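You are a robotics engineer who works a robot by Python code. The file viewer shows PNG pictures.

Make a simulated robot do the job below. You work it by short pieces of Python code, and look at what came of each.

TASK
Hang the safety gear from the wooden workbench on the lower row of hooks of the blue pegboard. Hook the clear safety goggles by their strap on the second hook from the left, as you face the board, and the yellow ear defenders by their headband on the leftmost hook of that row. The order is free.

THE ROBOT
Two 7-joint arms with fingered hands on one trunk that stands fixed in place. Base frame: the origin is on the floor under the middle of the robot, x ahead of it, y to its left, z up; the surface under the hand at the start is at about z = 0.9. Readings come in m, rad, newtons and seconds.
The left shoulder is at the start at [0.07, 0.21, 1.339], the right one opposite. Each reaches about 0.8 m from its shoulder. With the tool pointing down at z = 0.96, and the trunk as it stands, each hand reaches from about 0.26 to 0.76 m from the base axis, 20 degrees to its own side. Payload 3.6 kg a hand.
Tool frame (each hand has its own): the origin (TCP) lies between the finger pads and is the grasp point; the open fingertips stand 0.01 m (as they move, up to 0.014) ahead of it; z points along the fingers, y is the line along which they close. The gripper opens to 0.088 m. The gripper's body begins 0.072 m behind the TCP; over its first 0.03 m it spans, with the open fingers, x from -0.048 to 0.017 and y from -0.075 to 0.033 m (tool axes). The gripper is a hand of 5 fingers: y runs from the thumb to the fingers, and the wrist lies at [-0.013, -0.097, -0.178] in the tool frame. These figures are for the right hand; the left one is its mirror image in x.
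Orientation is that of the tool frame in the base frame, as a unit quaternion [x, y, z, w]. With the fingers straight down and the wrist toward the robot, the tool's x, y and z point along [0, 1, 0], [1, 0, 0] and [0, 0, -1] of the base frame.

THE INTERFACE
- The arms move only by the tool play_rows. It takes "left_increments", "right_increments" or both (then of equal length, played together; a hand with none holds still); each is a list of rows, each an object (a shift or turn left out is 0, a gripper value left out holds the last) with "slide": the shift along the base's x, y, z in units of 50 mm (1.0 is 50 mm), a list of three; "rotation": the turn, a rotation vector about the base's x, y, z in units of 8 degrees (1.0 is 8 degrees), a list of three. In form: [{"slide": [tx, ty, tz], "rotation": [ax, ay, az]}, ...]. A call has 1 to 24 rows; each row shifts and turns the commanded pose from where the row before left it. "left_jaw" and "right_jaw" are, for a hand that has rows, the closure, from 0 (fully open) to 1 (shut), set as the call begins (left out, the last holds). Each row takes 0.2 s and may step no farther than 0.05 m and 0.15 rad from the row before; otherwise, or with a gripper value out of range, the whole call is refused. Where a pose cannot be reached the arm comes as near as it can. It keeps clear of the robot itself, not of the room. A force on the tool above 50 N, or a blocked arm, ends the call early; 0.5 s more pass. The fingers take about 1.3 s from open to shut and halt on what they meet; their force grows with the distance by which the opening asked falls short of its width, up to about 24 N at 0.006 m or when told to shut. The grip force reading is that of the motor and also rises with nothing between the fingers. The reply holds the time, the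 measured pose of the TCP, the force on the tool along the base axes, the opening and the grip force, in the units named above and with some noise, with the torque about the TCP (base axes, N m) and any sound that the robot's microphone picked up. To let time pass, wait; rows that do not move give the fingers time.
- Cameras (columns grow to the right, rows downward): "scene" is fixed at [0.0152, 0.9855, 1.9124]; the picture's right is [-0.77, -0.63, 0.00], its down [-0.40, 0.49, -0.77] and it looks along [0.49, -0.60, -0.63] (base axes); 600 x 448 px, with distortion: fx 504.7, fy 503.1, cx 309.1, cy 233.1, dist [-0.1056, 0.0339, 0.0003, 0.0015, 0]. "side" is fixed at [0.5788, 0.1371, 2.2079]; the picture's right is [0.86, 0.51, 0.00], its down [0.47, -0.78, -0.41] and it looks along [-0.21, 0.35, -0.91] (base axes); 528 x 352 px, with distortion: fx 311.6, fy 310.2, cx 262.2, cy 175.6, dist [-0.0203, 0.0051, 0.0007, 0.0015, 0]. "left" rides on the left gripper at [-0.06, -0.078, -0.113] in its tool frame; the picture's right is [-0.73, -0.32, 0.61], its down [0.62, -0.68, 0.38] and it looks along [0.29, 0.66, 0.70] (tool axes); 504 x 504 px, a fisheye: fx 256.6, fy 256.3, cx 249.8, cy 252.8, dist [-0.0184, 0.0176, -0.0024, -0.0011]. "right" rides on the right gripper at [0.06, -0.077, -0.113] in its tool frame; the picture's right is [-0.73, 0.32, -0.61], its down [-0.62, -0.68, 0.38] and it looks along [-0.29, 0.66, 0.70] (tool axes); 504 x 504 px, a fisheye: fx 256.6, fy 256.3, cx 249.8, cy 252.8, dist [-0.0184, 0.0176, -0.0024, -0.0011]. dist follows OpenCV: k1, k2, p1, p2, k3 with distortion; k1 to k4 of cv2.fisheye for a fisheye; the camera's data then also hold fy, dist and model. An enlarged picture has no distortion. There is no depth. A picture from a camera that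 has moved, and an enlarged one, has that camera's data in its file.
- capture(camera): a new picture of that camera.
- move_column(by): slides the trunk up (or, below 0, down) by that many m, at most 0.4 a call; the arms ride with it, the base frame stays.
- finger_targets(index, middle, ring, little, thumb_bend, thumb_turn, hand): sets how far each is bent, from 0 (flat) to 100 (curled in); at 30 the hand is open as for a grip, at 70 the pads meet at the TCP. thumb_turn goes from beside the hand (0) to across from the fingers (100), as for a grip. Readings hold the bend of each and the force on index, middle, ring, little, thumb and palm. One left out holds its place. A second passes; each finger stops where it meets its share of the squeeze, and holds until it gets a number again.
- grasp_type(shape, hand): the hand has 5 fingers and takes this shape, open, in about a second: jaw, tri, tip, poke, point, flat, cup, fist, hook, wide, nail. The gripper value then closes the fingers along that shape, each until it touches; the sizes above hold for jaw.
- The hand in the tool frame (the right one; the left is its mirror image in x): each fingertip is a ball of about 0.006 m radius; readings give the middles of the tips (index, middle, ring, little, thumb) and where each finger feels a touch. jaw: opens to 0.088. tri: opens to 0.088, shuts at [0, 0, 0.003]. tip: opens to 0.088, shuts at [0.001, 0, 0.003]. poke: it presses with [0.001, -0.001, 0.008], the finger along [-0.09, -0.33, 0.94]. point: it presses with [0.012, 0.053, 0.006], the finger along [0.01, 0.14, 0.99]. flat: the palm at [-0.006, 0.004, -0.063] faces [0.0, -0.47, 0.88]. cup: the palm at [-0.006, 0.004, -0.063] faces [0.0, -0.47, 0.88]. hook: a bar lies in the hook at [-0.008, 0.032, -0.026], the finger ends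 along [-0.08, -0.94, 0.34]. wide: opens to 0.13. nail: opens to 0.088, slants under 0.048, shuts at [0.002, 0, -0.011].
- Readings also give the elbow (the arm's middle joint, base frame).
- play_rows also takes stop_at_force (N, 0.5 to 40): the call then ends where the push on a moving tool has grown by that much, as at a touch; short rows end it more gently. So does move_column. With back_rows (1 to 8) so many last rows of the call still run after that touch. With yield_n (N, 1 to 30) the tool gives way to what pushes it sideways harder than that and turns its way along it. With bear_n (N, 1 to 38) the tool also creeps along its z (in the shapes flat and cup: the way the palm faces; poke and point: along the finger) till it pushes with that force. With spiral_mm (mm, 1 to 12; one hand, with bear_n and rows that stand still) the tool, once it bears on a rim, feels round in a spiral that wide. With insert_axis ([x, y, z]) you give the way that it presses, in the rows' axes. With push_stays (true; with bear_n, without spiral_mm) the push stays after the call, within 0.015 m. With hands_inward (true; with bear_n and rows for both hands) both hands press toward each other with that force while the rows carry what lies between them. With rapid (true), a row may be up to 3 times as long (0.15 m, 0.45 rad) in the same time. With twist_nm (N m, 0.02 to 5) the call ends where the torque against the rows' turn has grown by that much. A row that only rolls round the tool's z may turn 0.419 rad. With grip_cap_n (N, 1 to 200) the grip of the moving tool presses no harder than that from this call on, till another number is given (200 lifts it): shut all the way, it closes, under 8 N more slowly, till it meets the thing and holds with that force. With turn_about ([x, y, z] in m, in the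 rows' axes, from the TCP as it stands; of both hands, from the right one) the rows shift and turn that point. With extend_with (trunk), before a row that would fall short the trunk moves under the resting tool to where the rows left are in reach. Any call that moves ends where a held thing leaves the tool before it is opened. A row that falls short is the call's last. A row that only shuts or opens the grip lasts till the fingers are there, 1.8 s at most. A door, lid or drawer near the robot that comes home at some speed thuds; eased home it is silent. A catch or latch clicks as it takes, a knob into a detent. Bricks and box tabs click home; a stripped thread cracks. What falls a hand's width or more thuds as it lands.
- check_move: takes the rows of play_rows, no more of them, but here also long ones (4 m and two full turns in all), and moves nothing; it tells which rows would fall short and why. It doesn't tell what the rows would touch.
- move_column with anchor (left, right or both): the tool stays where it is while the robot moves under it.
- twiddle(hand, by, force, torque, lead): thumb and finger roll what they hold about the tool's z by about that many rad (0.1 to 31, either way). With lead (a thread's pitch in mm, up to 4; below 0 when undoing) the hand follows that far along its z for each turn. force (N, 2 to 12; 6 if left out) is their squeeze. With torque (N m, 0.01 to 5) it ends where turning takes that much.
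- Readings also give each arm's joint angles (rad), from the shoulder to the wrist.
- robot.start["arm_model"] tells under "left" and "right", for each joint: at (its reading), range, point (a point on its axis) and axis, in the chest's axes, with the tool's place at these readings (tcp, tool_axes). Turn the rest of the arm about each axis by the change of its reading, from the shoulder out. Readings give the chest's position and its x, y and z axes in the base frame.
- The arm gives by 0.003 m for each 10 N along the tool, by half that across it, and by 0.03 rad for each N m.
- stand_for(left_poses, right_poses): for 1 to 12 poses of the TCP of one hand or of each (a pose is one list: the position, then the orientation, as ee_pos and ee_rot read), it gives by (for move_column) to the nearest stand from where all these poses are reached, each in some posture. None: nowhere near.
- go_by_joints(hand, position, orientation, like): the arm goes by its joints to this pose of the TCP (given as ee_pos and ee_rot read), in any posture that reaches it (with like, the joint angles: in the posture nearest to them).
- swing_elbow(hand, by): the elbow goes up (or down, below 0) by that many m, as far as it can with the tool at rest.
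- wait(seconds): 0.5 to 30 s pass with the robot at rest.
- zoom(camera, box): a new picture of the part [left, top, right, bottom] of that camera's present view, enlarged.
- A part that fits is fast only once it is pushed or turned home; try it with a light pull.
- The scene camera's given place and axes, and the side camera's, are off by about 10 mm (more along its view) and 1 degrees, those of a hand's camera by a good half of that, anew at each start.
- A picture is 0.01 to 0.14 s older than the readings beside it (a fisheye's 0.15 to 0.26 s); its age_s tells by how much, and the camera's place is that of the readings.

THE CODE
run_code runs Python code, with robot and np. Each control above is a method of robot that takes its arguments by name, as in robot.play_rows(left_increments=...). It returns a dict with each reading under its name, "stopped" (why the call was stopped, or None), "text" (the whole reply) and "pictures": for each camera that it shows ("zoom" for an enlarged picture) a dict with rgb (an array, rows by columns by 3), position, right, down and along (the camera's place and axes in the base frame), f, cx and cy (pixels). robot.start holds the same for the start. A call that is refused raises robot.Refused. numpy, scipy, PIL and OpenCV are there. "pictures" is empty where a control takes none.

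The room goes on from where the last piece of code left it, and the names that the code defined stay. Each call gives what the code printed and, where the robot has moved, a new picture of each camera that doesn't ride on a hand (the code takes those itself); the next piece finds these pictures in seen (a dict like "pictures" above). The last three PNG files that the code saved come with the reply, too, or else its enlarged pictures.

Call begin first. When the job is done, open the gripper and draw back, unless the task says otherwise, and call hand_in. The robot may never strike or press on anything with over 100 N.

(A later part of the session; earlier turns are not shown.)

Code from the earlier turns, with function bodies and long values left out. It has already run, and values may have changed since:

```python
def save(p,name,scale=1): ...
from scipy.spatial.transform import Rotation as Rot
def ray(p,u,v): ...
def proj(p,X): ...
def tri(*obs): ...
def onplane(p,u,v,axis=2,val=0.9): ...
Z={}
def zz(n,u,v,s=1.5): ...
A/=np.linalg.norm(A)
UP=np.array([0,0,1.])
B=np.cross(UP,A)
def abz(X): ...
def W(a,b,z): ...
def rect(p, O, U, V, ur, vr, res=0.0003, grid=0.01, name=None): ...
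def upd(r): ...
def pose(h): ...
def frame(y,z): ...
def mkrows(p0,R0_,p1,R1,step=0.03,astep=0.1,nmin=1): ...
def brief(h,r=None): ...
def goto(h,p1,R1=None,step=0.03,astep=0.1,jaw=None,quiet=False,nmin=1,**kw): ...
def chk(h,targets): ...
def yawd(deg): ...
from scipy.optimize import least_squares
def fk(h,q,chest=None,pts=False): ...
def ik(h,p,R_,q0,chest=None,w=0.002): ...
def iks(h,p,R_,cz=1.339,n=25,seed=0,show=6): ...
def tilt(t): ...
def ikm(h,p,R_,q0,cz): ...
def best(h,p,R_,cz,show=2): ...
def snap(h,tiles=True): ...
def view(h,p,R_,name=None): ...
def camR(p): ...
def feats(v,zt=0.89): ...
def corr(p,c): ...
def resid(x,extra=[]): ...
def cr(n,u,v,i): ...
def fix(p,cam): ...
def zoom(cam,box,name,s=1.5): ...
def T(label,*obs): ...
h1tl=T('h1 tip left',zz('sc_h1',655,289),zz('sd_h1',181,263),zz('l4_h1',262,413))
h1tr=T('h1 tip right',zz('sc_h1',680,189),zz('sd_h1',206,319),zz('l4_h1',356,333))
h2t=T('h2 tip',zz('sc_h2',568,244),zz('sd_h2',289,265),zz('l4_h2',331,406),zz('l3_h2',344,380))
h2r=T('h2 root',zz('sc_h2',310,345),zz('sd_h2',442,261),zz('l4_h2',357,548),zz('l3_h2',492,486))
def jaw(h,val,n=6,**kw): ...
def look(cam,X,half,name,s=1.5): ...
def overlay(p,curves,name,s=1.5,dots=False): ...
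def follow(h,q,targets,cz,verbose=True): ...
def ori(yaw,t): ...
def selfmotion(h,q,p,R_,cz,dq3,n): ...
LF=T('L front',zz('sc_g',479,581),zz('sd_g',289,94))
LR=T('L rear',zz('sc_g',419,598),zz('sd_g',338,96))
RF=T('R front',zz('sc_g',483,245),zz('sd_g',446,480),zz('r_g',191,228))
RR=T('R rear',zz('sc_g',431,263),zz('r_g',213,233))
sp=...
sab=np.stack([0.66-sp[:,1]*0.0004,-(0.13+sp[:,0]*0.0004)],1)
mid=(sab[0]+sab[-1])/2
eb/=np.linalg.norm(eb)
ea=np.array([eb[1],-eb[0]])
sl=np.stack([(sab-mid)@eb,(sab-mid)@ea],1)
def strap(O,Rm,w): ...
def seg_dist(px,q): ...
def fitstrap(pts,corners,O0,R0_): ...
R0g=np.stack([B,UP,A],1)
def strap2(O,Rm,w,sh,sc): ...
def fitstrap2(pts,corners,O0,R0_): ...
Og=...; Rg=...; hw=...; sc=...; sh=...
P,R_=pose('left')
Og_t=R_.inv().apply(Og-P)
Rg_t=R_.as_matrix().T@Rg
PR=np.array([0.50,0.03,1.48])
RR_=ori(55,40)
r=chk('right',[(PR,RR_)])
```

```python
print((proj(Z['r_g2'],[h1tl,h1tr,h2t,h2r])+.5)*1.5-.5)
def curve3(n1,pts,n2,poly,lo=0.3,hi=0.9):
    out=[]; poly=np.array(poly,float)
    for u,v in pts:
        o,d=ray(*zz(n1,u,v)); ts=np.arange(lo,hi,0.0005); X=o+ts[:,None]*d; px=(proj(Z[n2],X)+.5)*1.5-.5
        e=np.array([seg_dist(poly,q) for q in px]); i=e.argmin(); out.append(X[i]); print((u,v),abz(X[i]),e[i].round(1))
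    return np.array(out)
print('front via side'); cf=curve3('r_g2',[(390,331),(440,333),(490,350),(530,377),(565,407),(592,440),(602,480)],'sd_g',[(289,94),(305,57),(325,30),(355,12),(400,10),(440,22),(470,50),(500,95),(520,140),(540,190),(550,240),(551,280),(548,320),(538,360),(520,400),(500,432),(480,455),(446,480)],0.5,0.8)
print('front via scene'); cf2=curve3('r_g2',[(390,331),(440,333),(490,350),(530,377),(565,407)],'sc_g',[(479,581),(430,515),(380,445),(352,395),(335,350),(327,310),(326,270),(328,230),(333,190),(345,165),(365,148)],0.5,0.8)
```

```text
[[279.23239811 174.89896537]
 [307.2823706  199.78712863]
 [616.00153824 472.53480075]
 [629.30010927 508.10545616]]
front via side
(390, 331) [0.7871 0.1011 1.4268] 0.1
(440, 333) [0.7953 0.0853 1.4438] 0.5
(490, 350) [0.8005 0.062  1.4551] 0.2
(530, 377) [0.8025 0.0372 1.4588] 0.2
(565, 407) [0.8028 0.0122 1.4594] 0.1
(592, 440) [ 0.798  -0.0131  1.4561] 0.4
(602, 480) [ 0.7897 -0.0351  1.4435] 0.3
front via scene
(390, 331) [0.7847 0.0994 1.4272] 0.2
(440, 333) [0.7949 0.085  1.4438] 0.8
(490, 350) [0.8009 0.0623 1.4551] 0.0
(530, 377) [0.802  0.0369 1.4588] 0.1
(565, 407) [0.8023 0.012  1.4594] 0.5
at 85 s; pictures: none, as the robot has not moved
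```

```python
P,R_=pose('left')
wv=((LR-LF)+(RR-RF))/2
front=np.vstack([LF,cf,RF]); Gf_t=R_.inv().apply(front-P); Gr_t=R_.inv().apply(front+wv-P)
RH2=Rot.from_rotvec(A*np.radians(5.0))*frame(UP,tilt(95))
print(abz(RH2.apply(Gf_t))); print(abz(RH2.apply(Gr_t)))
r=upd(robot.swing_elbow(hand='left',by=-0.12)); print(r['text'][:100]); brief('left'); print(r['left_fingertips'])
chk('left',[(W(0.77,0.015,1.338),RH2),(W(0.908,0.015,1.338),RH2),(W(0.908,0.015,1.30),RH2),(W(0.76,0.015,1.305),RH2)]);
```

```text
[[ 0.006   0.0821  0.0429]
 [ 0.0185  0.076   0.0947]
 [ 0.0226  0.0585  0.1116]
 [ 0.0252  0.0342  0.1217]
 [ 0.0263  0.0092  0.1235]
 [ 0.0265 -0.0158  0.1218]
 [ 0.0226 -0.0406  0.1152]
 [ 0.0174 -0.0612  0.0992]
 [ 0.0046 -0.0712  0.0433]]
[[ 0.0253  0.0817  0.0406]
 [ 0.0378  0.0756  0.0923]
 [ 0.0419  0.0581  0.1092]
 [ 0.0444  0.0338  0.1193]
 [ 0.0456  0.0088  0.1211]
 [ 0.0457 -0.0162  0.1194]
 [ 0.0419 -0.041   0.1128]
 [ 0.0367 -0.0616  0.0968]
 [ 0.0239 -0.0716  0.0409]]
clock: 87.6
left_ee_pos: [0.5228, 0.5371, 1.3457]
left_ee_rot: [0.29, 0.697, 0.604, 0.254]
left_cont
left t 87.6 stopped None pos [0.5228 0.5371 1.3457] abz [0.7493 0.0165 1.3457] 
  y_abz [0.14 0.   0.99] z_abz [ 0.99  0.   -0.14] F_abz [ 0.4 -0.1 -1.2] T [ 0.01  0.04 -0.01] gap 0.0363 gf 12.2 ff [6.7, 5.1, 2.3, 0.4, 13.1, 0.0] 
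  q [0.019, 1.335, -0.063, 2.002, -0.749, -1.23, 1.702] elbow [0.1007, 0.5091, 1.2637] chest z 1.3378
[[-0.0062, 0.0174, 0.0027], [0.0088, 0.0121, 0.003], [0.0227, 0.0172, 0.001], [0.0355, 0.022, -0.0099], [0.0007, -0.036, 0.0024]]
every row is in reach
left fingertips at the last pose, as now bent (base frame): [[0.538, 0.54, 1.32], [0.528, 0.551, 1.316], [0.516, 0.559, 1.322], [0.5, 0.56, 1.327], [0.533, 0.551, 1.268]]
at 88 s; pictures: scene, side
```

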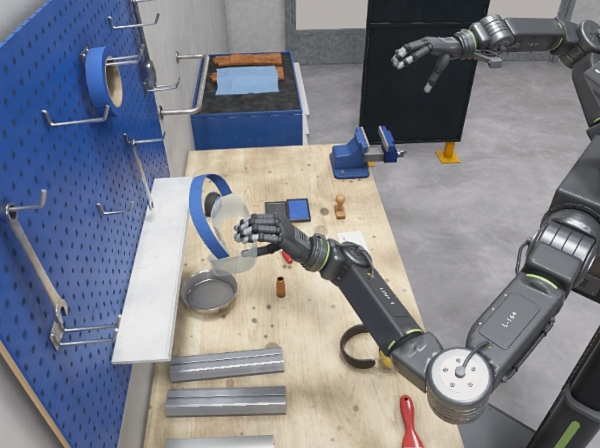

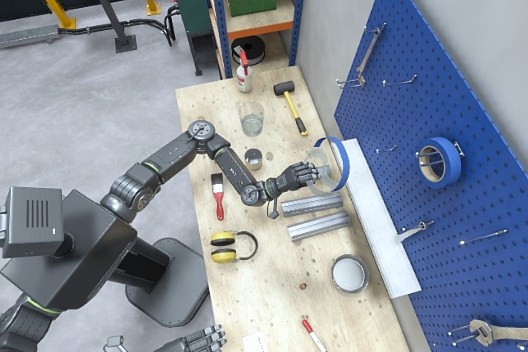

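```python
goto('left',W(0.77,0.0154,1.338),RH2,step=0.01,astep=0.04,quiet=True)
goto('left',W(0.85,0.0154,1.338),RH2,step=0.01); upd(robot.wait(seconds=0.8))
def gview():
    P,R_=pose('left'); cv=[P+R_.apply(Gf_t),P+R_.apply(Gr_t)]; X=P+0.06*UP+0.03*A
    for cam,half,nm in (('scene',75,'a'),('side',45,'b'),('right',50,'c')):
        p=look(cam,X,half,nm); overlay(p,cv,nm+'.png',dots=True)
gview()
```

```text
left t 91.8 stopped None pos [0.5958 0.6065 1.3391] abz [0.8501 0.0148 1.3391] 
  y_abz [-0.08 -0.09  0.99] z_abz [ 1.   -0.01  0.08] F_abz [ 0.6  0.5 -0.9] T [0.01 0.01 0.01] gap 0.0355 gf 12.0 ff [5.6, 4.8, 1.9, 0.3, 13.0, 0.1] 
  q [0.478, 1.08, -0.34, 1.393, -1.365, -0.88, 2.056] elbow [0.1665, 0.4736, 1.2169] chest z 1.3379
  err 0.0013 m 0.009 rad
at 93 s; pictures: scene, side, a.png, b.png, c.png
```

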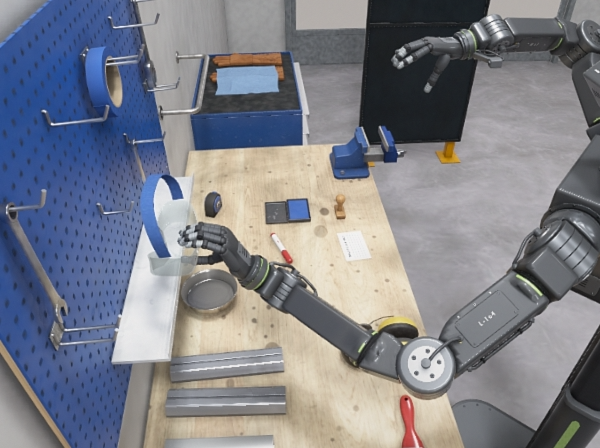

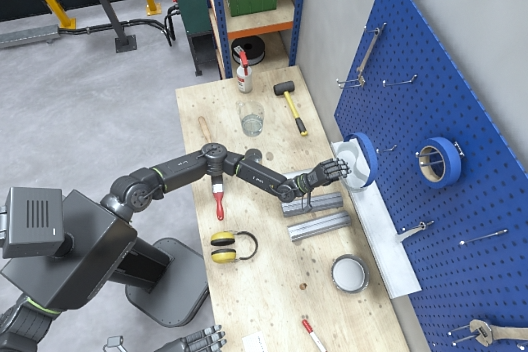

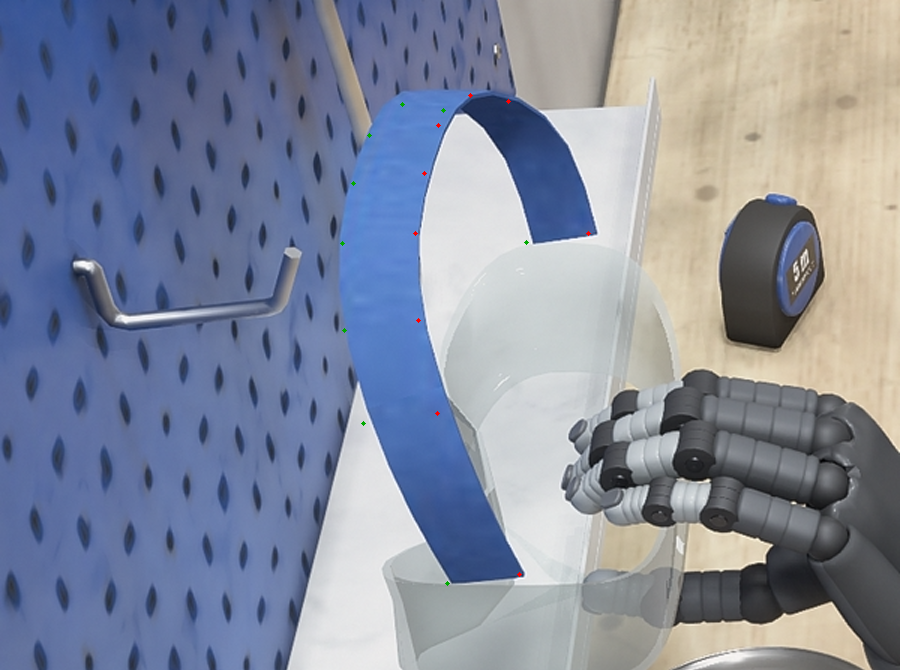

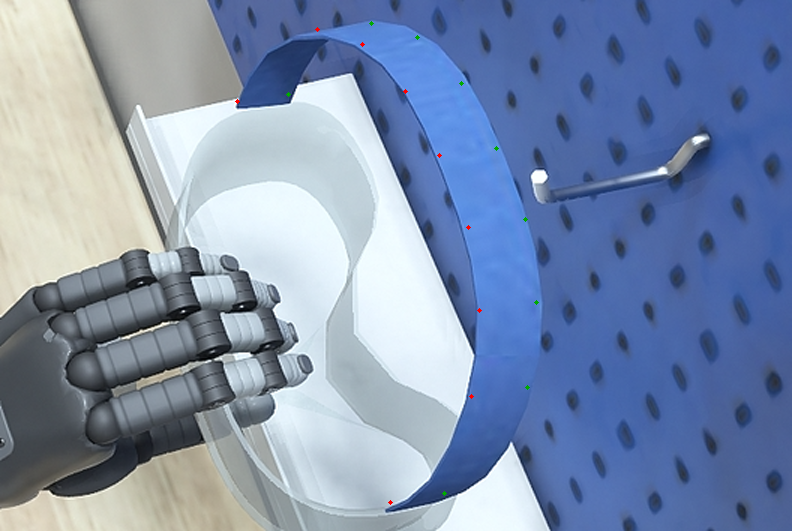

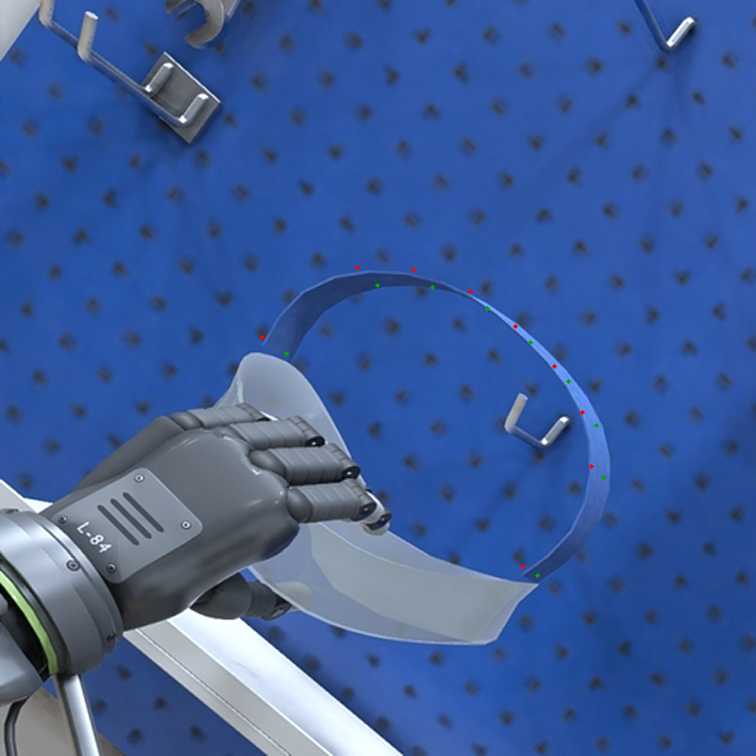

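```python
goto('left',W(0.909,0.0165,1.338),RH2,step=0.005,stop_at_force=3); r=upd(robot.wait(seconds=1.0)); print(r.get('left_mean force'))
gview()
```

```text
left t 96.4 stopped None pos [0.6351 0.6479 1.3363] abz [0.9071 0.0167 1.3363] 
  y_abz [-0.09 -0.08  0.99] z_abz [ 1.   -0.01  0.09] F_abz [ 0.8 -1.1 -2. ] T [0.03 0.04 0.  ] gap 0.0359 gf 11.8 ff [6.2, 4.8, 2.2, 1.2, 13.7, 0.0] 
  q [0.77, 0.963, -0.48, 1.002, -1.623, -0.792, 2.325] elbow [0.2201, 0.4536, 1.2211] chest z 1.3382
  err 0.0026 m 0.007 rad
[-0.05, 0.06, -0.52]
at 97 s; pictures: scene, side, a.png, b.png, c.png
```

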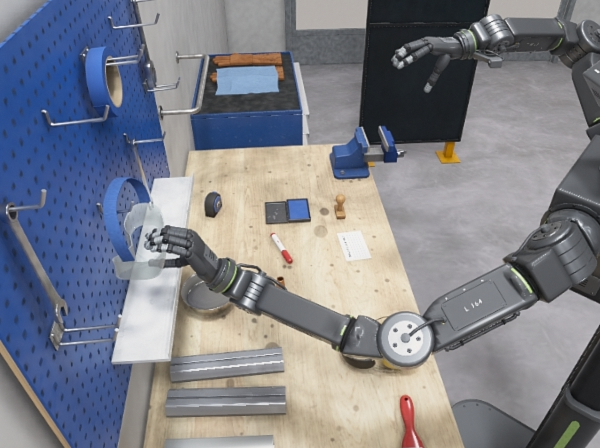

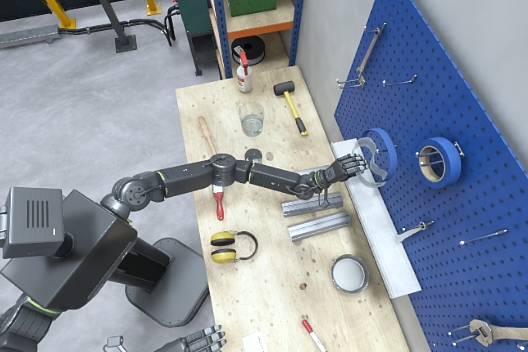

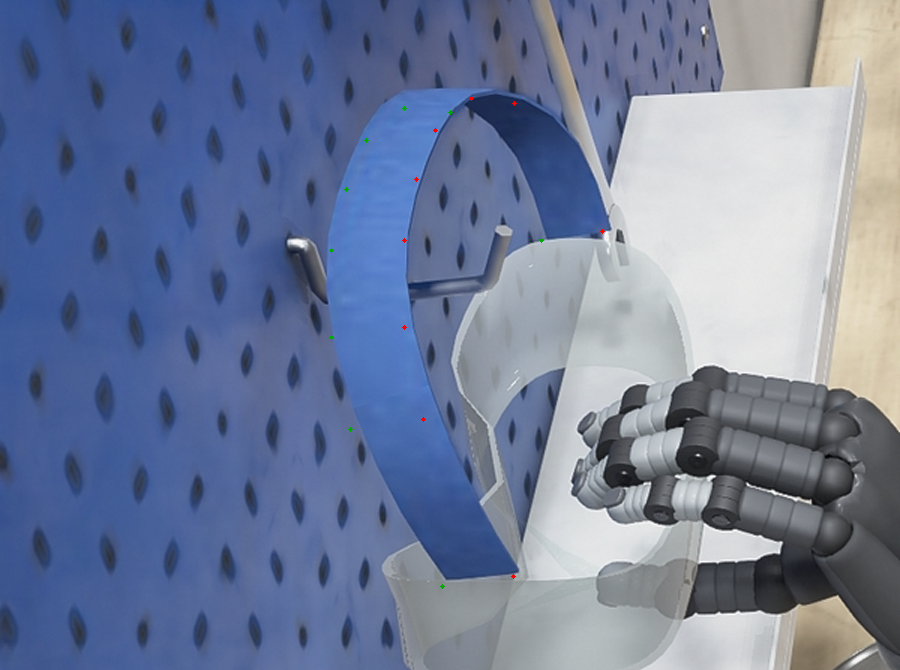

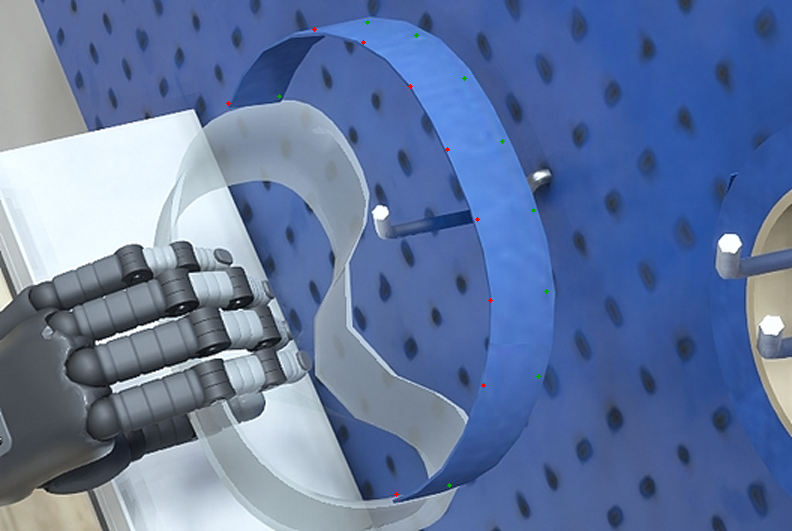

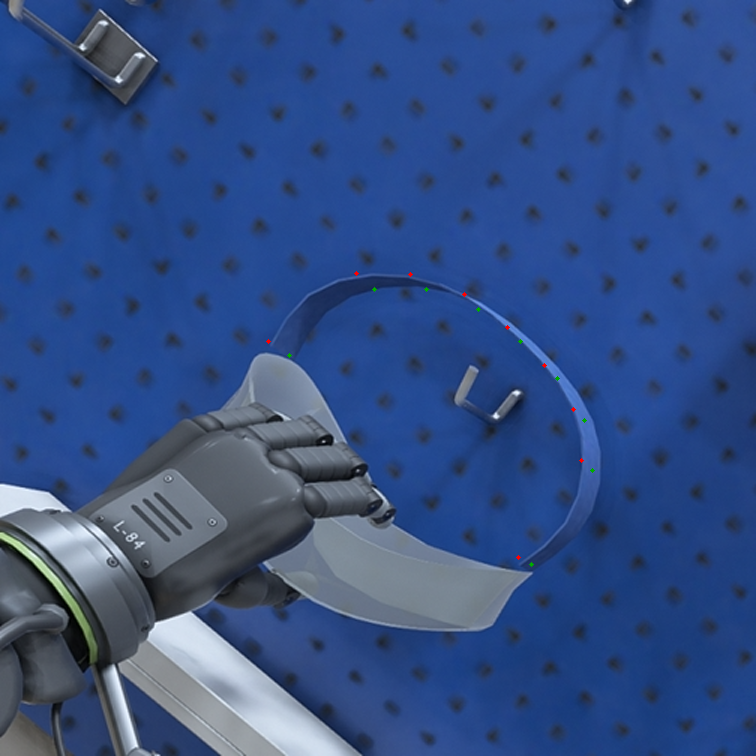

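```python
goto('left',W(0.909,0.0175,1.308),RH2,step=0.004,stop_at_force=3); r=upd(robot.wait(seconds=1.0)); print(r.get('left_mean force'))
def nudge(h,d,wait=1.0,**kw):
    d=np.asarray(d,float); n=max(1,int(np.ceil(np.linalg.norm(d)/0.002)))
    r=upd(robot.play_rows(**{h+'_increments':[{'slide':(d/n/0.05).tolist()}]*n},**kw)); st=r['stopped']
    r=upd(robot.wait(seconds=wait)); f=np.array(r[h+'_mean force']); print(abz(pose(h)[0]),'F',abz(f).round(2),st,r[h+'_finger forces']); return f
for i in range(6):
    f=nudge('left',-0.002*UP)
    if f[2]>0.0: break
gview()
```

```text
left t 99.3 stopped None pos [0.6366 0.6508 1.3064] abz [0.9102 0.0178 1.3064] 
  y_abz [-0.09 -0.09  0.99] z_abz [ 1.   -0.01  0.09] F_abz [ 0.7  0.1 -0.2] T [-0.03 -0.03  0.02] gap 0.036 gf 11.7 ff [6.0, 4.9, 2.5, 0.8, 13.6, 0.1] 
  q [0.768, 0.937, -0.52, 0.925, -1.682, -0.84, 2.405] elbow [0.2234, 0.4476, 1.2142] chest z 1.3382
  err 0.0020 m 0.002 rad
[0.31, -0.07, -0.97]
[0.9103 0.0154 1.3071] F [-0.02  0.13 -0.72] None [6.4, 5.1, 1.3, 0.7, 13.2, 0.1]
[0.9095 0.0172 1.3033] F [ 0.16  0.15 -0.63] None [6.3, 4.9, 1.3, 1.0, 13.3, 0.0]
[0.9095 0.0161 1.3018] F [ 0.1   0.12 -0.87] None [6.2, 4.5, 2.1, 1.8, 14.1, 0.1]
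[0.9092 0.0171 1.3002] F [-0.07  0.06 -0.68] None [6.2, 4.5, 1.4, 1.8, 13.3, 0.0]
[0.9097 0.0163 1.2997] F [ 0.   -0.03 -0.62] None [6.3, 4.7, 0.8, 1.7, 13.0, 0.1]
[0.9085 0.0158 1.2973] F [ 0.12 -0.03  1.27] None [5.2, 5.5, 1.2, 1.4, 12.3, 0.0]
at 110 s; pictures: scene, side, a.png, b.png, c.png
```

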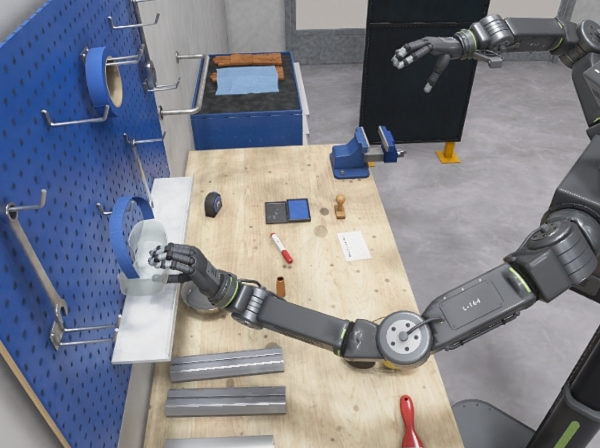

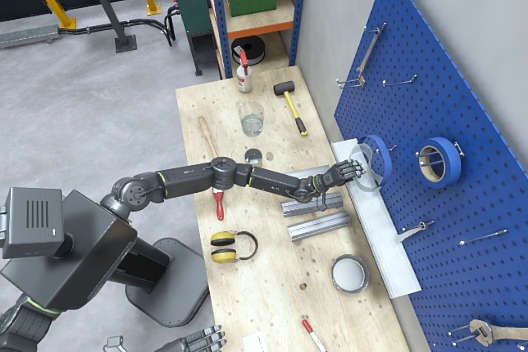

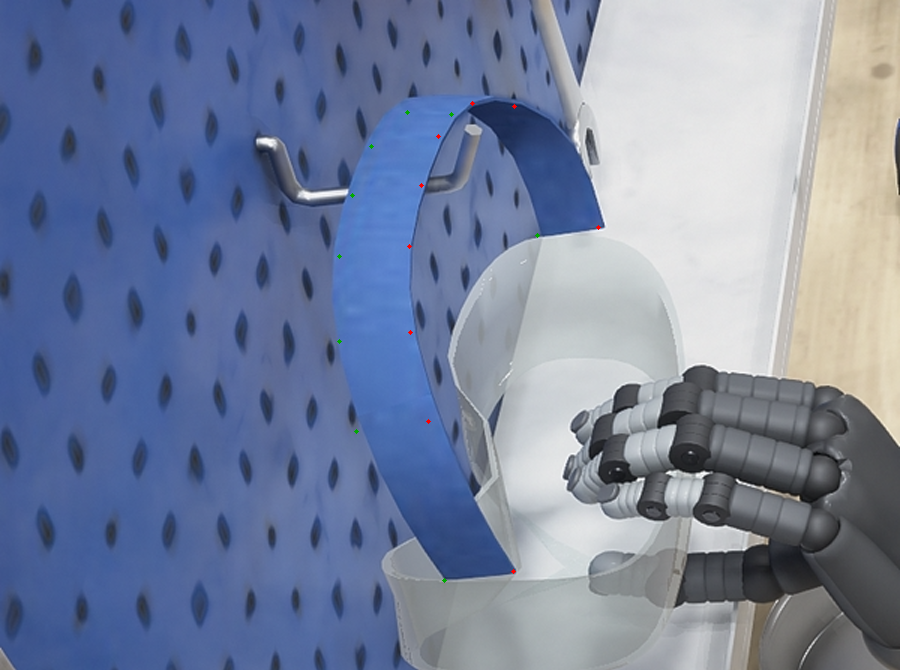

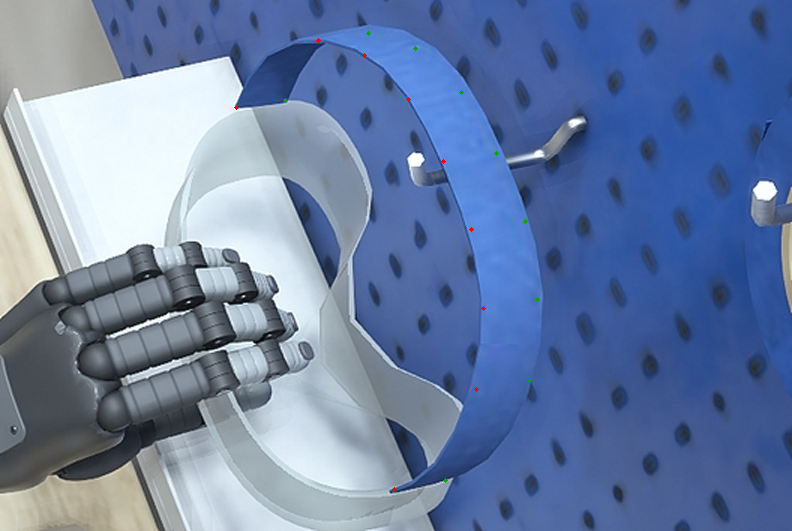

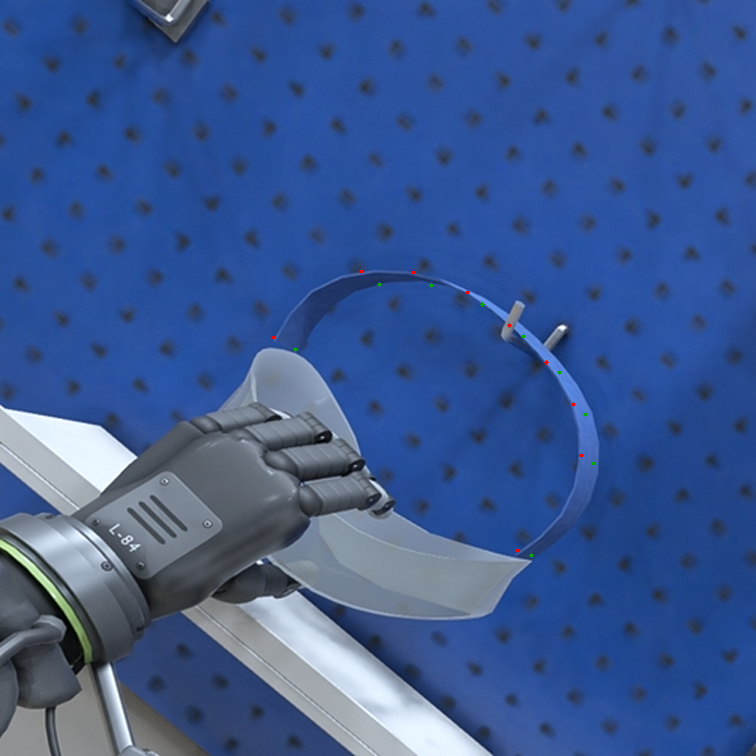

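```python
r=jaw('left',0.25,n=8); brief('left'); print(r['left_fingertips'],r.get('left_touch'),r.get('left_mean force'),[l for l in r['text'].split('\n') if 'sound' in l.lower()])
gview()
```

```text
left t 112.3 stopped None pos [0.6365 0.6488 1.297 ] abz [0.9087 0.0164 1.297 ] 
  y_abz [-0.09 -0.09  0.99] z_abz [ 1.   -0.    0.09] F_abz [ 0.1 -0.3 -0.5] T [-0.01  0.04 -0.03] gap 0.0673 gf 0.0 ff [0.0, 0.1, 0.1, 0.0, 0.2, 0.1] 
  q [0.757, 0.929, -0.529, 0.906, -1.695, -0.864, 2.428] elbow [0.2213, 0.4482, 1.2135] chest z 1.3373
[[-0.0046, 0.0393, 0.0035], [0.0101, 0.0387, 0.0033], [0.0228, 0.0388, -0.0001], [0.0359, 0.0404, -0.0122], [0.0002, -0.0406, 0.0034]] None [0.08, 0.1, 0.2] []
at 112 s; pictures: scene, side, a.png, b.png, c.png
```

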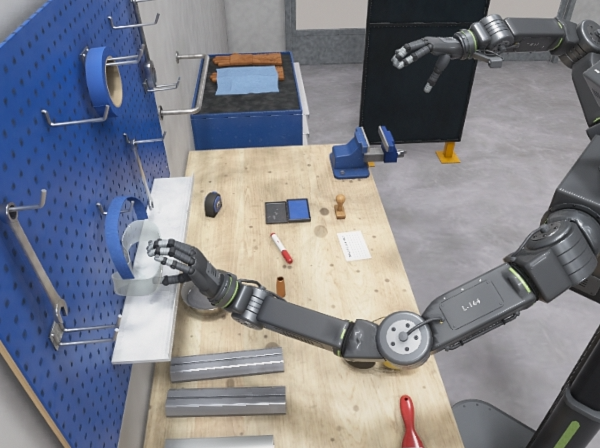

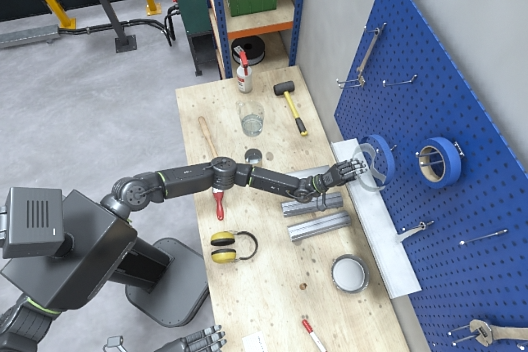

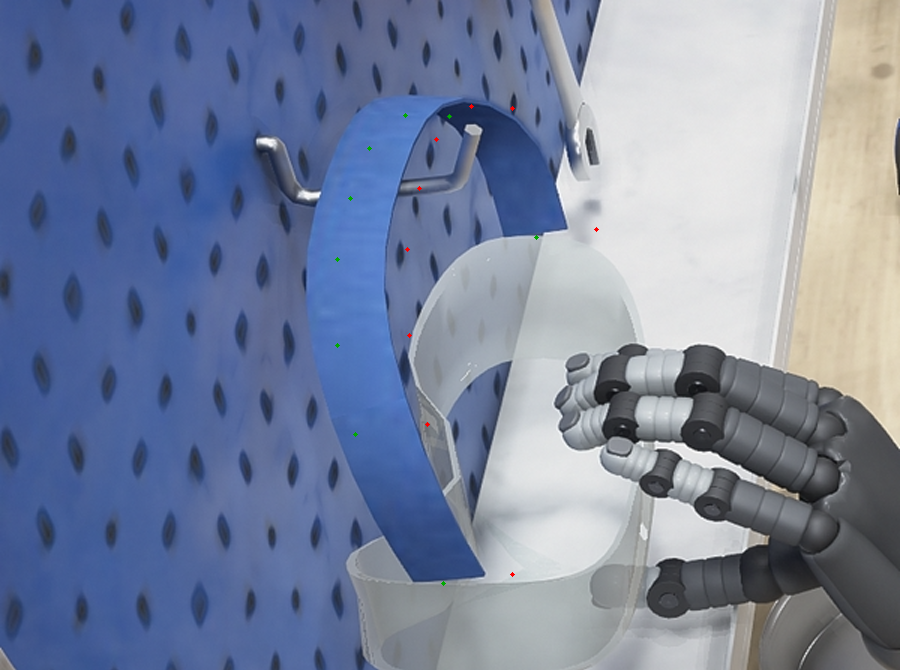

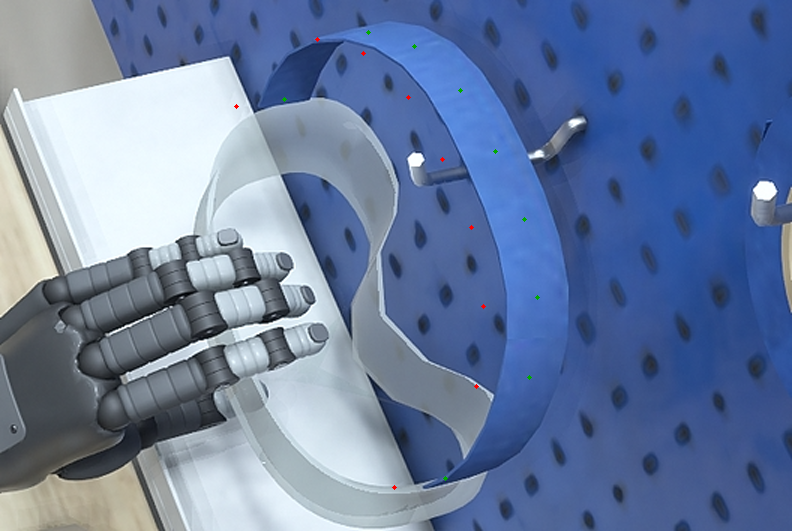

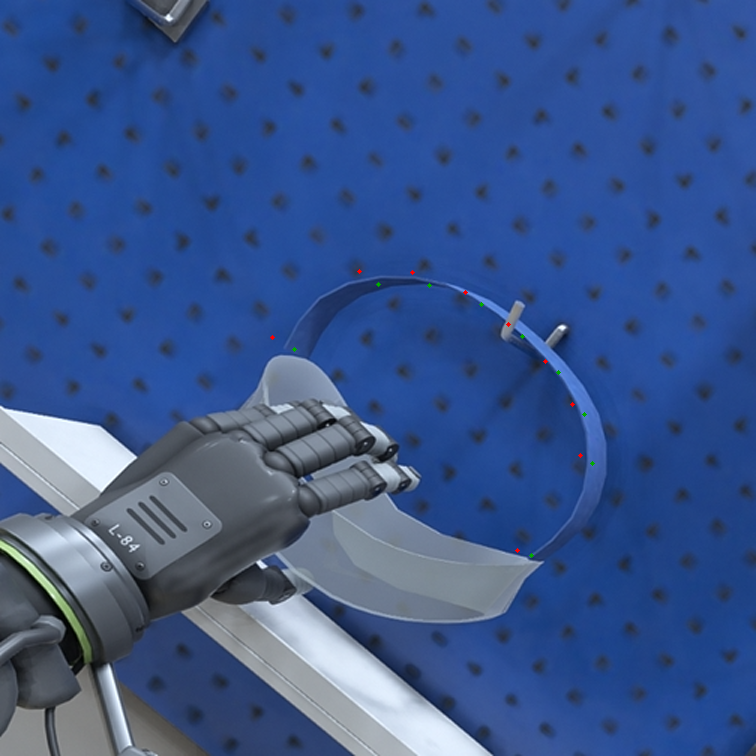

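```python
P,R_=pose('left')
r=goto('left',P-0.06*A+0.001*UP,R_,step=0.005,stop_at_force=3)
if not r['stopped']:
    goto('left',W(0.76,0.017,1.31),RH2,step=0.015); upd(robot.wait(seconds=2.0))
X=W(0.94,0.02,1.35)
look('scene',X,75,'a'); look('side',X,45,'b'); look('right',X,50,'c');
```

```text
left t 115.4 stopped None pos [0.5925 0.6083 1.2977] abz [0.849  0.0184 1.2977] 
  y_abz [-0.09 -0.09  0.99] z_abz [ 1.   -0.    0.09] F_abz [ 0.6 -0.3  0.6] T [-0.02 -0.01  0.  ] gap 0.0672 gf 0.0 ff [0.0, 0.0, 0.1, 0.0, 0.0, 0.0] 
  q [0.436, 1.047, -0.37, 1.335, -1.447, -0.949, 2.149] elbow [0.1639, 0.473, 1.2008] chest z 1.3373
  err 0.0020 m 0.000 rad
left t 117.2 stopped None pos [0.5304 0.5447 1.3103] abz [0.7601 0.0166 1.3103] 
  y_abz [-0.08 -0.09  0.99] z_abz [ 1.   -0.01  0.08] F_abz [-0.1  0.3 -0.3] T [-0.02  0.01 -0.02] gap 0.0672 gf 0.1 ff [0.0, 0.1, 0.0, 0.1, 0.0, 0.0] 
  q [0.065, 1.215, -0.216, 1.792, -1.218, -1.189, 1.915] elbow [0.1054, 0.4946, 1.2289] chest z 1.3407
  err 0.0005 m 0.003 rad
at 119 s; pictures: scene, side, a.png, b.png, c.png
```

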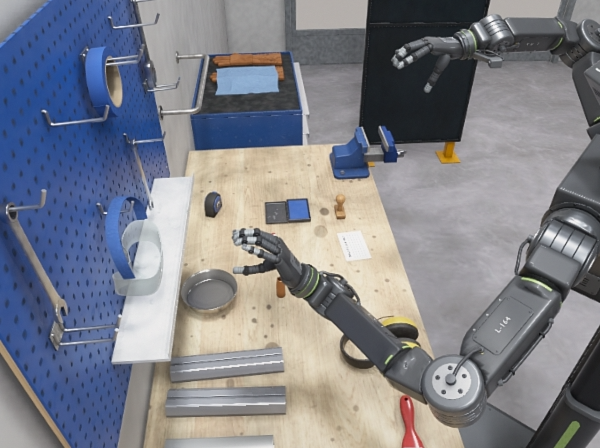

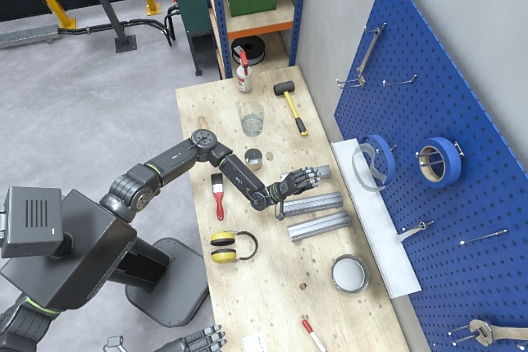

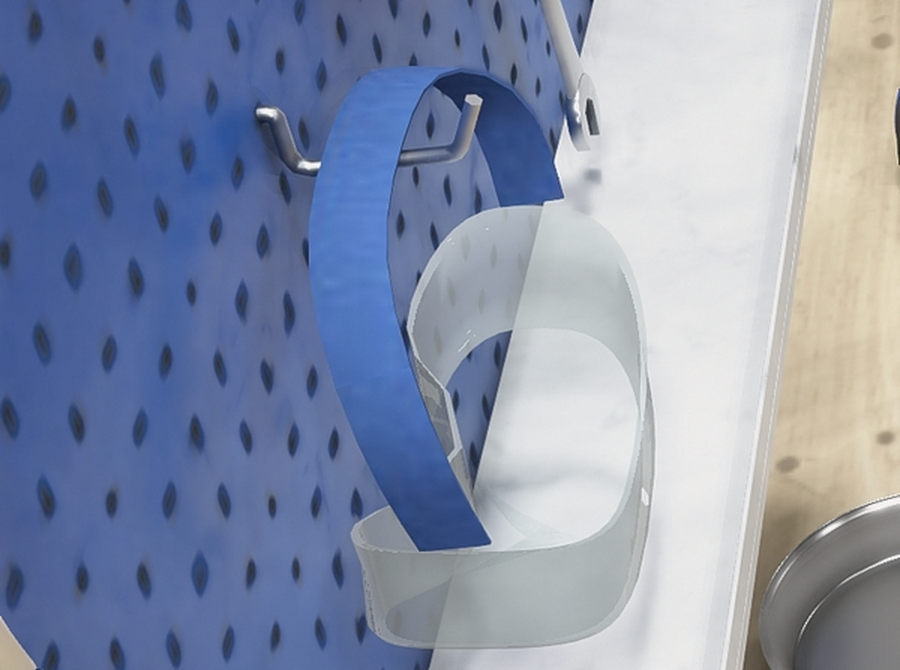

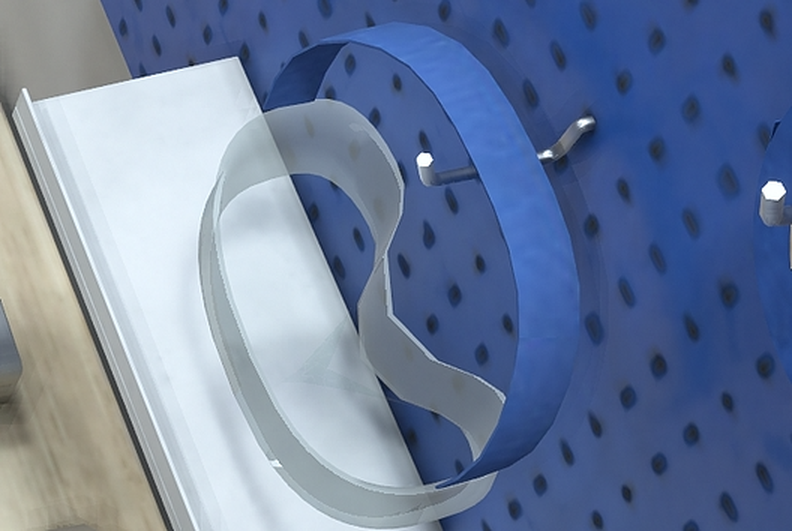

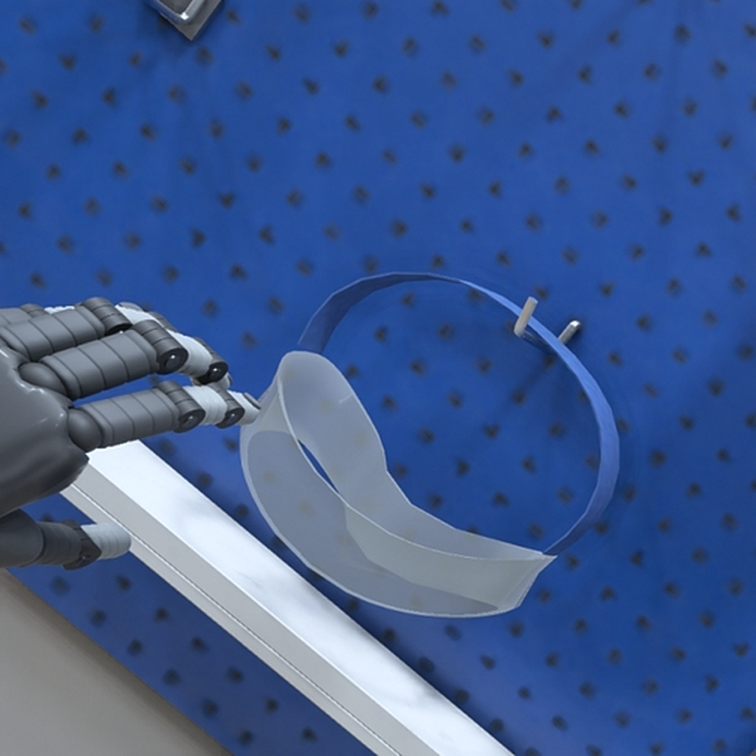

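```python
yw=np.radians(6.3); pt_=np.radians(10.7)
eh=np.cos(yw)*A-np.sin(yw)*B; eB=np.cross(UP,eh); eA=np.cos(pt_)*eh-np.sin(pt_)*UP; eU=np.cross(eA,eB)
Ec=W(0.41,-0.035,0.937); RE=frame(eB,-eU); PE=Ec+0.0385*eB+0.011*eA+0.005*eU; print(abz(PE))
REH=frame(B,A)
def eori(yawdeg,t): return Rot.from_rotvec(UP*np.radians(yawdeg))*frame(B,tilt(t))
epath=[(PE,RE),(PE+0.10*UP,RE),(W(0.56,0.02,1.16),eori(-30,30)),(W(0.68,0.2,1.30),eori(-10,80)),(W(0.78,0.31,1.338),REH),(W(0.92,0.31,1.338),REH),(W(0.925,0.31,1.30),REH),(W(0.78,0.31,1.30),REH)]
for cz in (1.339,1.39):
  for s_ in (np.array([1.39,0.75,-2.38,1.7,-1.49,1.27,0.04]),np.array([1.39,0.7,-2.41,1.83,1.42,-1.29,-2.71])):
    q,e,m,el=ikm('left',PE+0.1*eU,RE,s_,cz); print('cz',cz,'start',q.round(2),round(e,4),m.round(2)); follow('left',q,epath,cz)
```

```text
[0.4259 0.002  0.9399]
cz 1.339 start [ 1.98  0.86 -2.57  2.11 -1.4   1.41  0.07] 0.0213 0.0
      [ 1.64  0.8  -2.48  1.96 -1.54  1.35  0.13] elbow [0.3  0.42 1.33]
      [ 1.99  0.85 -2.57  2.17 -1.38  1.41  0.13] elbow [0.28 0.43 1.4 ]
      [-0.39  2.4  -0.06  2.45 -2.06  1.26  0.21] elbow [0.18 0.42 1.54]
      [ 0.01  2.44 -0.8   2.31 -2.77  1.32  0.92] elbow [0.09 0.42 1.56]
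      [-0.21  2.38 -0.86  1.79 -2.74  1.1   1.08] elbow [0.13 0.44 1.54]
      [-0.77  2.19 -0.41  0.97 -2.5   0.75  0.78] elbow [0.21 0.47 1.44]
      [-0.92  2.13 -0.27  0.9  -2.55  0.77  0.81] elbow [0.21 0.47 1.41]
      [-0.42  2.39 -0.84  1.77 -2.74  1.11  1.27] elbow [0.17 0.44 1.52]
   worst margin 0.00 err 0.0940
cz 1.339 start [ 1.98  0.85 -2.57  2.14  1.73 -1.41 -3.  ] 0.0232 0.0
      [ 1.64  0.8  -2.48  1.97  1.59 -1.36 -3.  ] elbow [0.3  0.42 1.33]
      [ 1.99  0.84 -2.57  2.17  1.75 -1.41 -3.  ] elbow [0.28 0.43 1.4 ]
      [ 2.2   1.22 -2.57  2.25  0.9  -1.41 -3.  ] elbow [0.18 0.49 1.39]
      [ 0.04  2.42 -0.81  2.31  0.35 -1.33 -2.26] elbow [0.08 0.43 1.56]
      [ 0.01  2.25 -0.86  1.79  0.33 -1.17 -2.27] elbow [0.09 0.46 1.52]
      [-0.7   2.09 -0.25  0.97  0.52 -0.81 -2.49] elbow [0.19 0.48 1.43]
      [-0.88  2.03 -0.08  0.9   0.46 -0.83 -2.46] elbow [0.19 0.49 1.4 ]
      [-0.22  2.27 -0.83  1.77  0.33 -1.18 -2.07] elbow [0.13 0.46 1.51]
   worst margin 0.00 err 0.1140
cz 1.39 start [ 1.83  0.84 -2.54  2.01 -1.46  1.41  0.06] 0.0006 0.0
      [ 1.47  0.75 -2.43  1.82 -1.6   1.3   0.11] elbow [0.3  0.41 1.34]
      [ 1.82  0.83 -2.53  2.08 -1.47  1.4   0.13] elbow [0.29 0.43 1.42]
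      [-0.63  2.39 -0.03  2.41 -2.2   1.27  0.38] elbow [0.23 0.42 1.55]
      [-0.35  2.48 -0.75  2.28 -2.8   1.36  1.23] elbow [0.17 0.41 1.6 ]
      [-0.49  2.39 -0.83  1.76 -2.73  1.12  1.32] elbow [0.19 0.44 1.57]
      [-0.94  2.14 -0.3   0.94 -2.56  0.79  0.88] elbow [0.21 0.47 1.46]
      [-1.12  2.08 -0.09  0.85 -2.62  0.81  0.87] elbow [0.22 0.48 1.43]
      [-0.68  2.38 -0.78  1.73 -2.71  1.14  1.45] elbow [0.22 0.44 1.54]
   worst margin 0.00 err 0.0688
cz 1.39 start [ 1.82  0.83 -2.53  2.05  1.65 -1.41 -3.  ] 0.0101 0.0
      [ 1.48  0.74 -2.44  1.83  1.53 -1.29 -3.  ] elbow [0.31 0.4  1.35]
      [ 1.82  0.84 -2.53  2.08  1.67 -1.41 -3.  ] elbow [0.29 0.43 1.42]
      [ 2.04  1.31 -2.57  2.27  0.68 -1.41 -3.  ] elbow [0.17 0.5  1.41]
      [-0.31  2.44 -0.75  2.28  0.33 -1.37 -1.95] elbow [0.16 0.42 1.6 ]
      [-0.3   2.27 -0.82  1.76  0.34 -1.19 -2.  ] elbow [0.14 0.46 1.56]
      [-0.89  2.04 -0.12  0.94  0.45 -0.85 -2.4 ] elbow [0.19 0.49 1.45]
      [-1.11  2.04 -0.    0.85  0.46 -0.83 -2.32] elbow [0.21 0.48 1.43]
      [-0.53  2.27 -0.76  1.73  0.36 -1.2  -1.85] elbow [0.18 0.46 1.54]
   worst margin 0.00 err 0.0858
at 119 s; pictures: none, as the robot has not moved
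```

```python
roll=np.radians(6); Rroll=Rot.from_rotvec(-eA*roll)
RE=Rroll*frame(eB,-eU); print('tool z',abz(RE.as_matrix()[:,2]),'y',abz(RE.as_matrix()[:,1]))
# thumb centre (tool y=-0.0385,z=-0.01) in the middle of the gap
PE=Ec+0.011*eA+0.018*eU-RE.apply([0,-0.0385,-0.01]); print(abz(PE))
Robj=Rot.from_matrix(np.stack([eA,eB,eU],1)); Rot_=Robj.inv()*RE
def eori(yawdeg,t):  # object pitched up by t, turned by yaw
    return Rot.from_rotvec(UP*np.radians(yawdeg))*Rot.from_rotvec(-B*np.radians(t))*Rot.from_matrix(np.stack([A,B,UP],1))*Rot_
REH=eori(0,90)
for name,mid in (('a',[(W(0.50,-0.02,1.07),eori(-50,-5)),(W(0.60,0.05,1.14),eori(-60,25)),(W(0.70,0.15,1.25),eori(-35,70))]),):
  epath=[(PE,RE),(PE+0.04*UP,RE)]+mid+[(W(0.78,0.31,1.338),REH),(W(0.92,0.31,1.338),REH),(W(0.925,0.31,1.30),REH),(W(0.78,0.31,1.30),REH)]
  for cz in (1.395,):
    for s_ in (np.array([1.39,0.75,-2.38,1.7,-1.49,1.27,0.04]),np.array([1.39,0.7,-2.41,1.83,1.42,-1.29,-2.71])):
      q,e,m,el=ikm('left',PE+0.06*eU,RE,s_,cz); print('cz',cz,'start',q.round(2),round(e,4),m.round(2)); follow('left',q,epath,cz)
```

```text
tool z [-0.195  -0.0836 -0.9772] y [ 0.0898  0.9906 -0.1027]
[4.256e-01 8.000e-04 9.389e-01]
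cz 1.395 start [ 1.65  0.91 -2.44  1.99 -1.6   1.33  0.08] 0.0003 0.09
      [ 1.43  0.85 -2.37  1.86 -1.69  1.25  0.1 ] elbow [0.28 0.43 1.34]
      [ 1.57  0.89 -2.41  1.97 -1.64  1.3   0.12] elbow [0.28 0.44 1.37]
      [ 1.96  0.97 -2.57  2.17 -1.97  1.41 -0.45] elbow [0.25 0.45 1.44]
      [ 1.38  1.79 -1.76  2.27 -2.5   1.1  -0.93] elbow [0.03 0.52 1.4 ]
      [ 2.57  2.46 -2.25  2.15 -2.85  0.91 -1.1 ] elbow [-0.03  0.42  1.2 ]
      [ 2.97  2.45 -1.99  1.74 -2.86  0.75 -1.35] elbow [0.04 0.43 1.18]
      [ 2.03  1.3  -2.57  0.82 -2.86  0.79  0.36] elbow [0.17 0.5  1.42]
      [ 1.78  1.22 -2.57  0.71 -2.86  0.76  0.59] elbow [0.19 0.49 1.4 ]
      [-0.77  2.42 -0.85  1.74 -2.83  1.11  1.65] elbow [0.23 0.43 1.54]
   worst margin 0.00 err 0.0658
cz 1.395 start [ 1.67  0.89 -2.47  2.01  1.53 -1.3  -3.  ] 0.0071 0.0
      [ 1.47  0.81 -2.43  1.87  1.47 -1.21 -3.  ] elbow [0.29 0.42 1.35]
      [ 1.59  0.88 -2.44  1.98  1.5  -1.29 -3.  ] elbow [0.28 0.43 1.38]
      [ 1.84  0.77 -2.57  2.25  1.08 -1.41 -3.  ] elbow [0.3  0.41 1.43]
      [ 1.69  1.44 -2.57  2.27 -0.06 -1.41 -3.  ] elbow [0.13 0.51 1.38]
      [ 0.27  2.12 -1.11  2.15 -0.28 -0.91 -2.38] elbow [0.05 0.49 1.53]
      [ 0.43  2.01 -1.11  1.77  0.02 -1.19 -2.41] elbow [0.04 0.5  1.5 ]
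      [ 1.2   1.48 -1.42  0.97 -0.1  -0.82 -2.87] elbow [0.13 0.51 1.38]
      [ 1.3   1.41 -1.68  0.87 -0.11 -0.8  -2.69] elbow [0.14 0.51 1.37]
      [ 1.11  1.88 -1.61  1.74 -0.14 -1.2  -2.61] elbow [0.01 0.51 1.42]
   worst margin 0.00 err 0.1207
at 119 s; pictures: none, as the robot has not moved
```

```python
sB=np.array([-0.71,2.45,0.34,2.25,-1.15,1.3,0.25])
for cz in (1.0,1.05,1.1,1.15,1.2,1.25,1.3):
    q,e,m,el=ikm('left',PE,RE,sB,cz); print(cz,q.round(2),round(e,4),m.round(2),el.round(2))
print('hang')
for cz in (1.2,1.3,1.39):
  for p in (W(0.78,0.31,1.338),W(0.925,0.31,1.30)):
    q,e,m,el=ikm('left',p,REH,np.array([-0.6,2.3,-0.6,1.4,-2.5,0.9,1.0]),cz); print(cz,q.round(2),round(e,4),m.round(2),el.round(2))
```

```text
1.0 [-0.05  2.57  0.08  2.29 -0.77  1.41 -0.42] 0.0342 0.0 [0.11 0.37 1.26]
1.05 [-0.23  2.57  0.14  2.27 -0.81  1.41 -0.34] 0.0064 0.0 [0.16 0.37 1.3 ]
1.1 [-0.41  2.5   0.19  2.29 -0.93  1.36 -0.22] 0.0006 0.05 [0.2  0.39 1.32]
1.15 [-0.59  2.44  0.23  2.28 -1.07  1.29 -0.11] 0.0003 0.12 [0.23 0.4  1.33]
1.2 [-0.79  2.4   0.28  2.25 -1.21  1.24 -0.01] 0.0002 0.17 [0.26 0.41 1.34]
1.25 [-0.99  2.4   0.33  2.19 -1.32  1.17  0.05] 0.0003 0.16 [0.28 0.41 1.35]
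1.3 [-1.15  2.48  0.31  2.1  -1.37  1.04  0.08] 0.001 0.0 [0.31 0.39 1.38]
hang
1.2 [ 0.49  2.29 -0.79  1.71 -2.69  0.96  0.27] 0.0003 0.17 [0.   0.45 1.37]
1.2 [-0.48  2.18 -0.41  0.9  -2.49  0.58  0.47] 0.0001 0.37 [0.17 0.47 1.34]
1.3 [ 0.01  2.4  -0.93  1.8  -2.86  0.98  0.97] 0.0016 0.01 [0.09 0.43 1.51]
1.3 [-0.79  2.23 -0.55  0.96 -2.61  0.62  1.02] 0.0002 0.25 [0.21 0.46 1.41]
1.39 [-0.61  2.46 -0.92  1.78 -2.85  1.06  1.57] 0.0014 0.01 [0.21 0.42 1.56]
1.39 [-1.08  2.11 -0.27  0.89 -2.72  0.72  1.09] 0.001 0.07 [0.22 0.48 1.44]
at 119 s; pictures: none, as the robot has not moved
```

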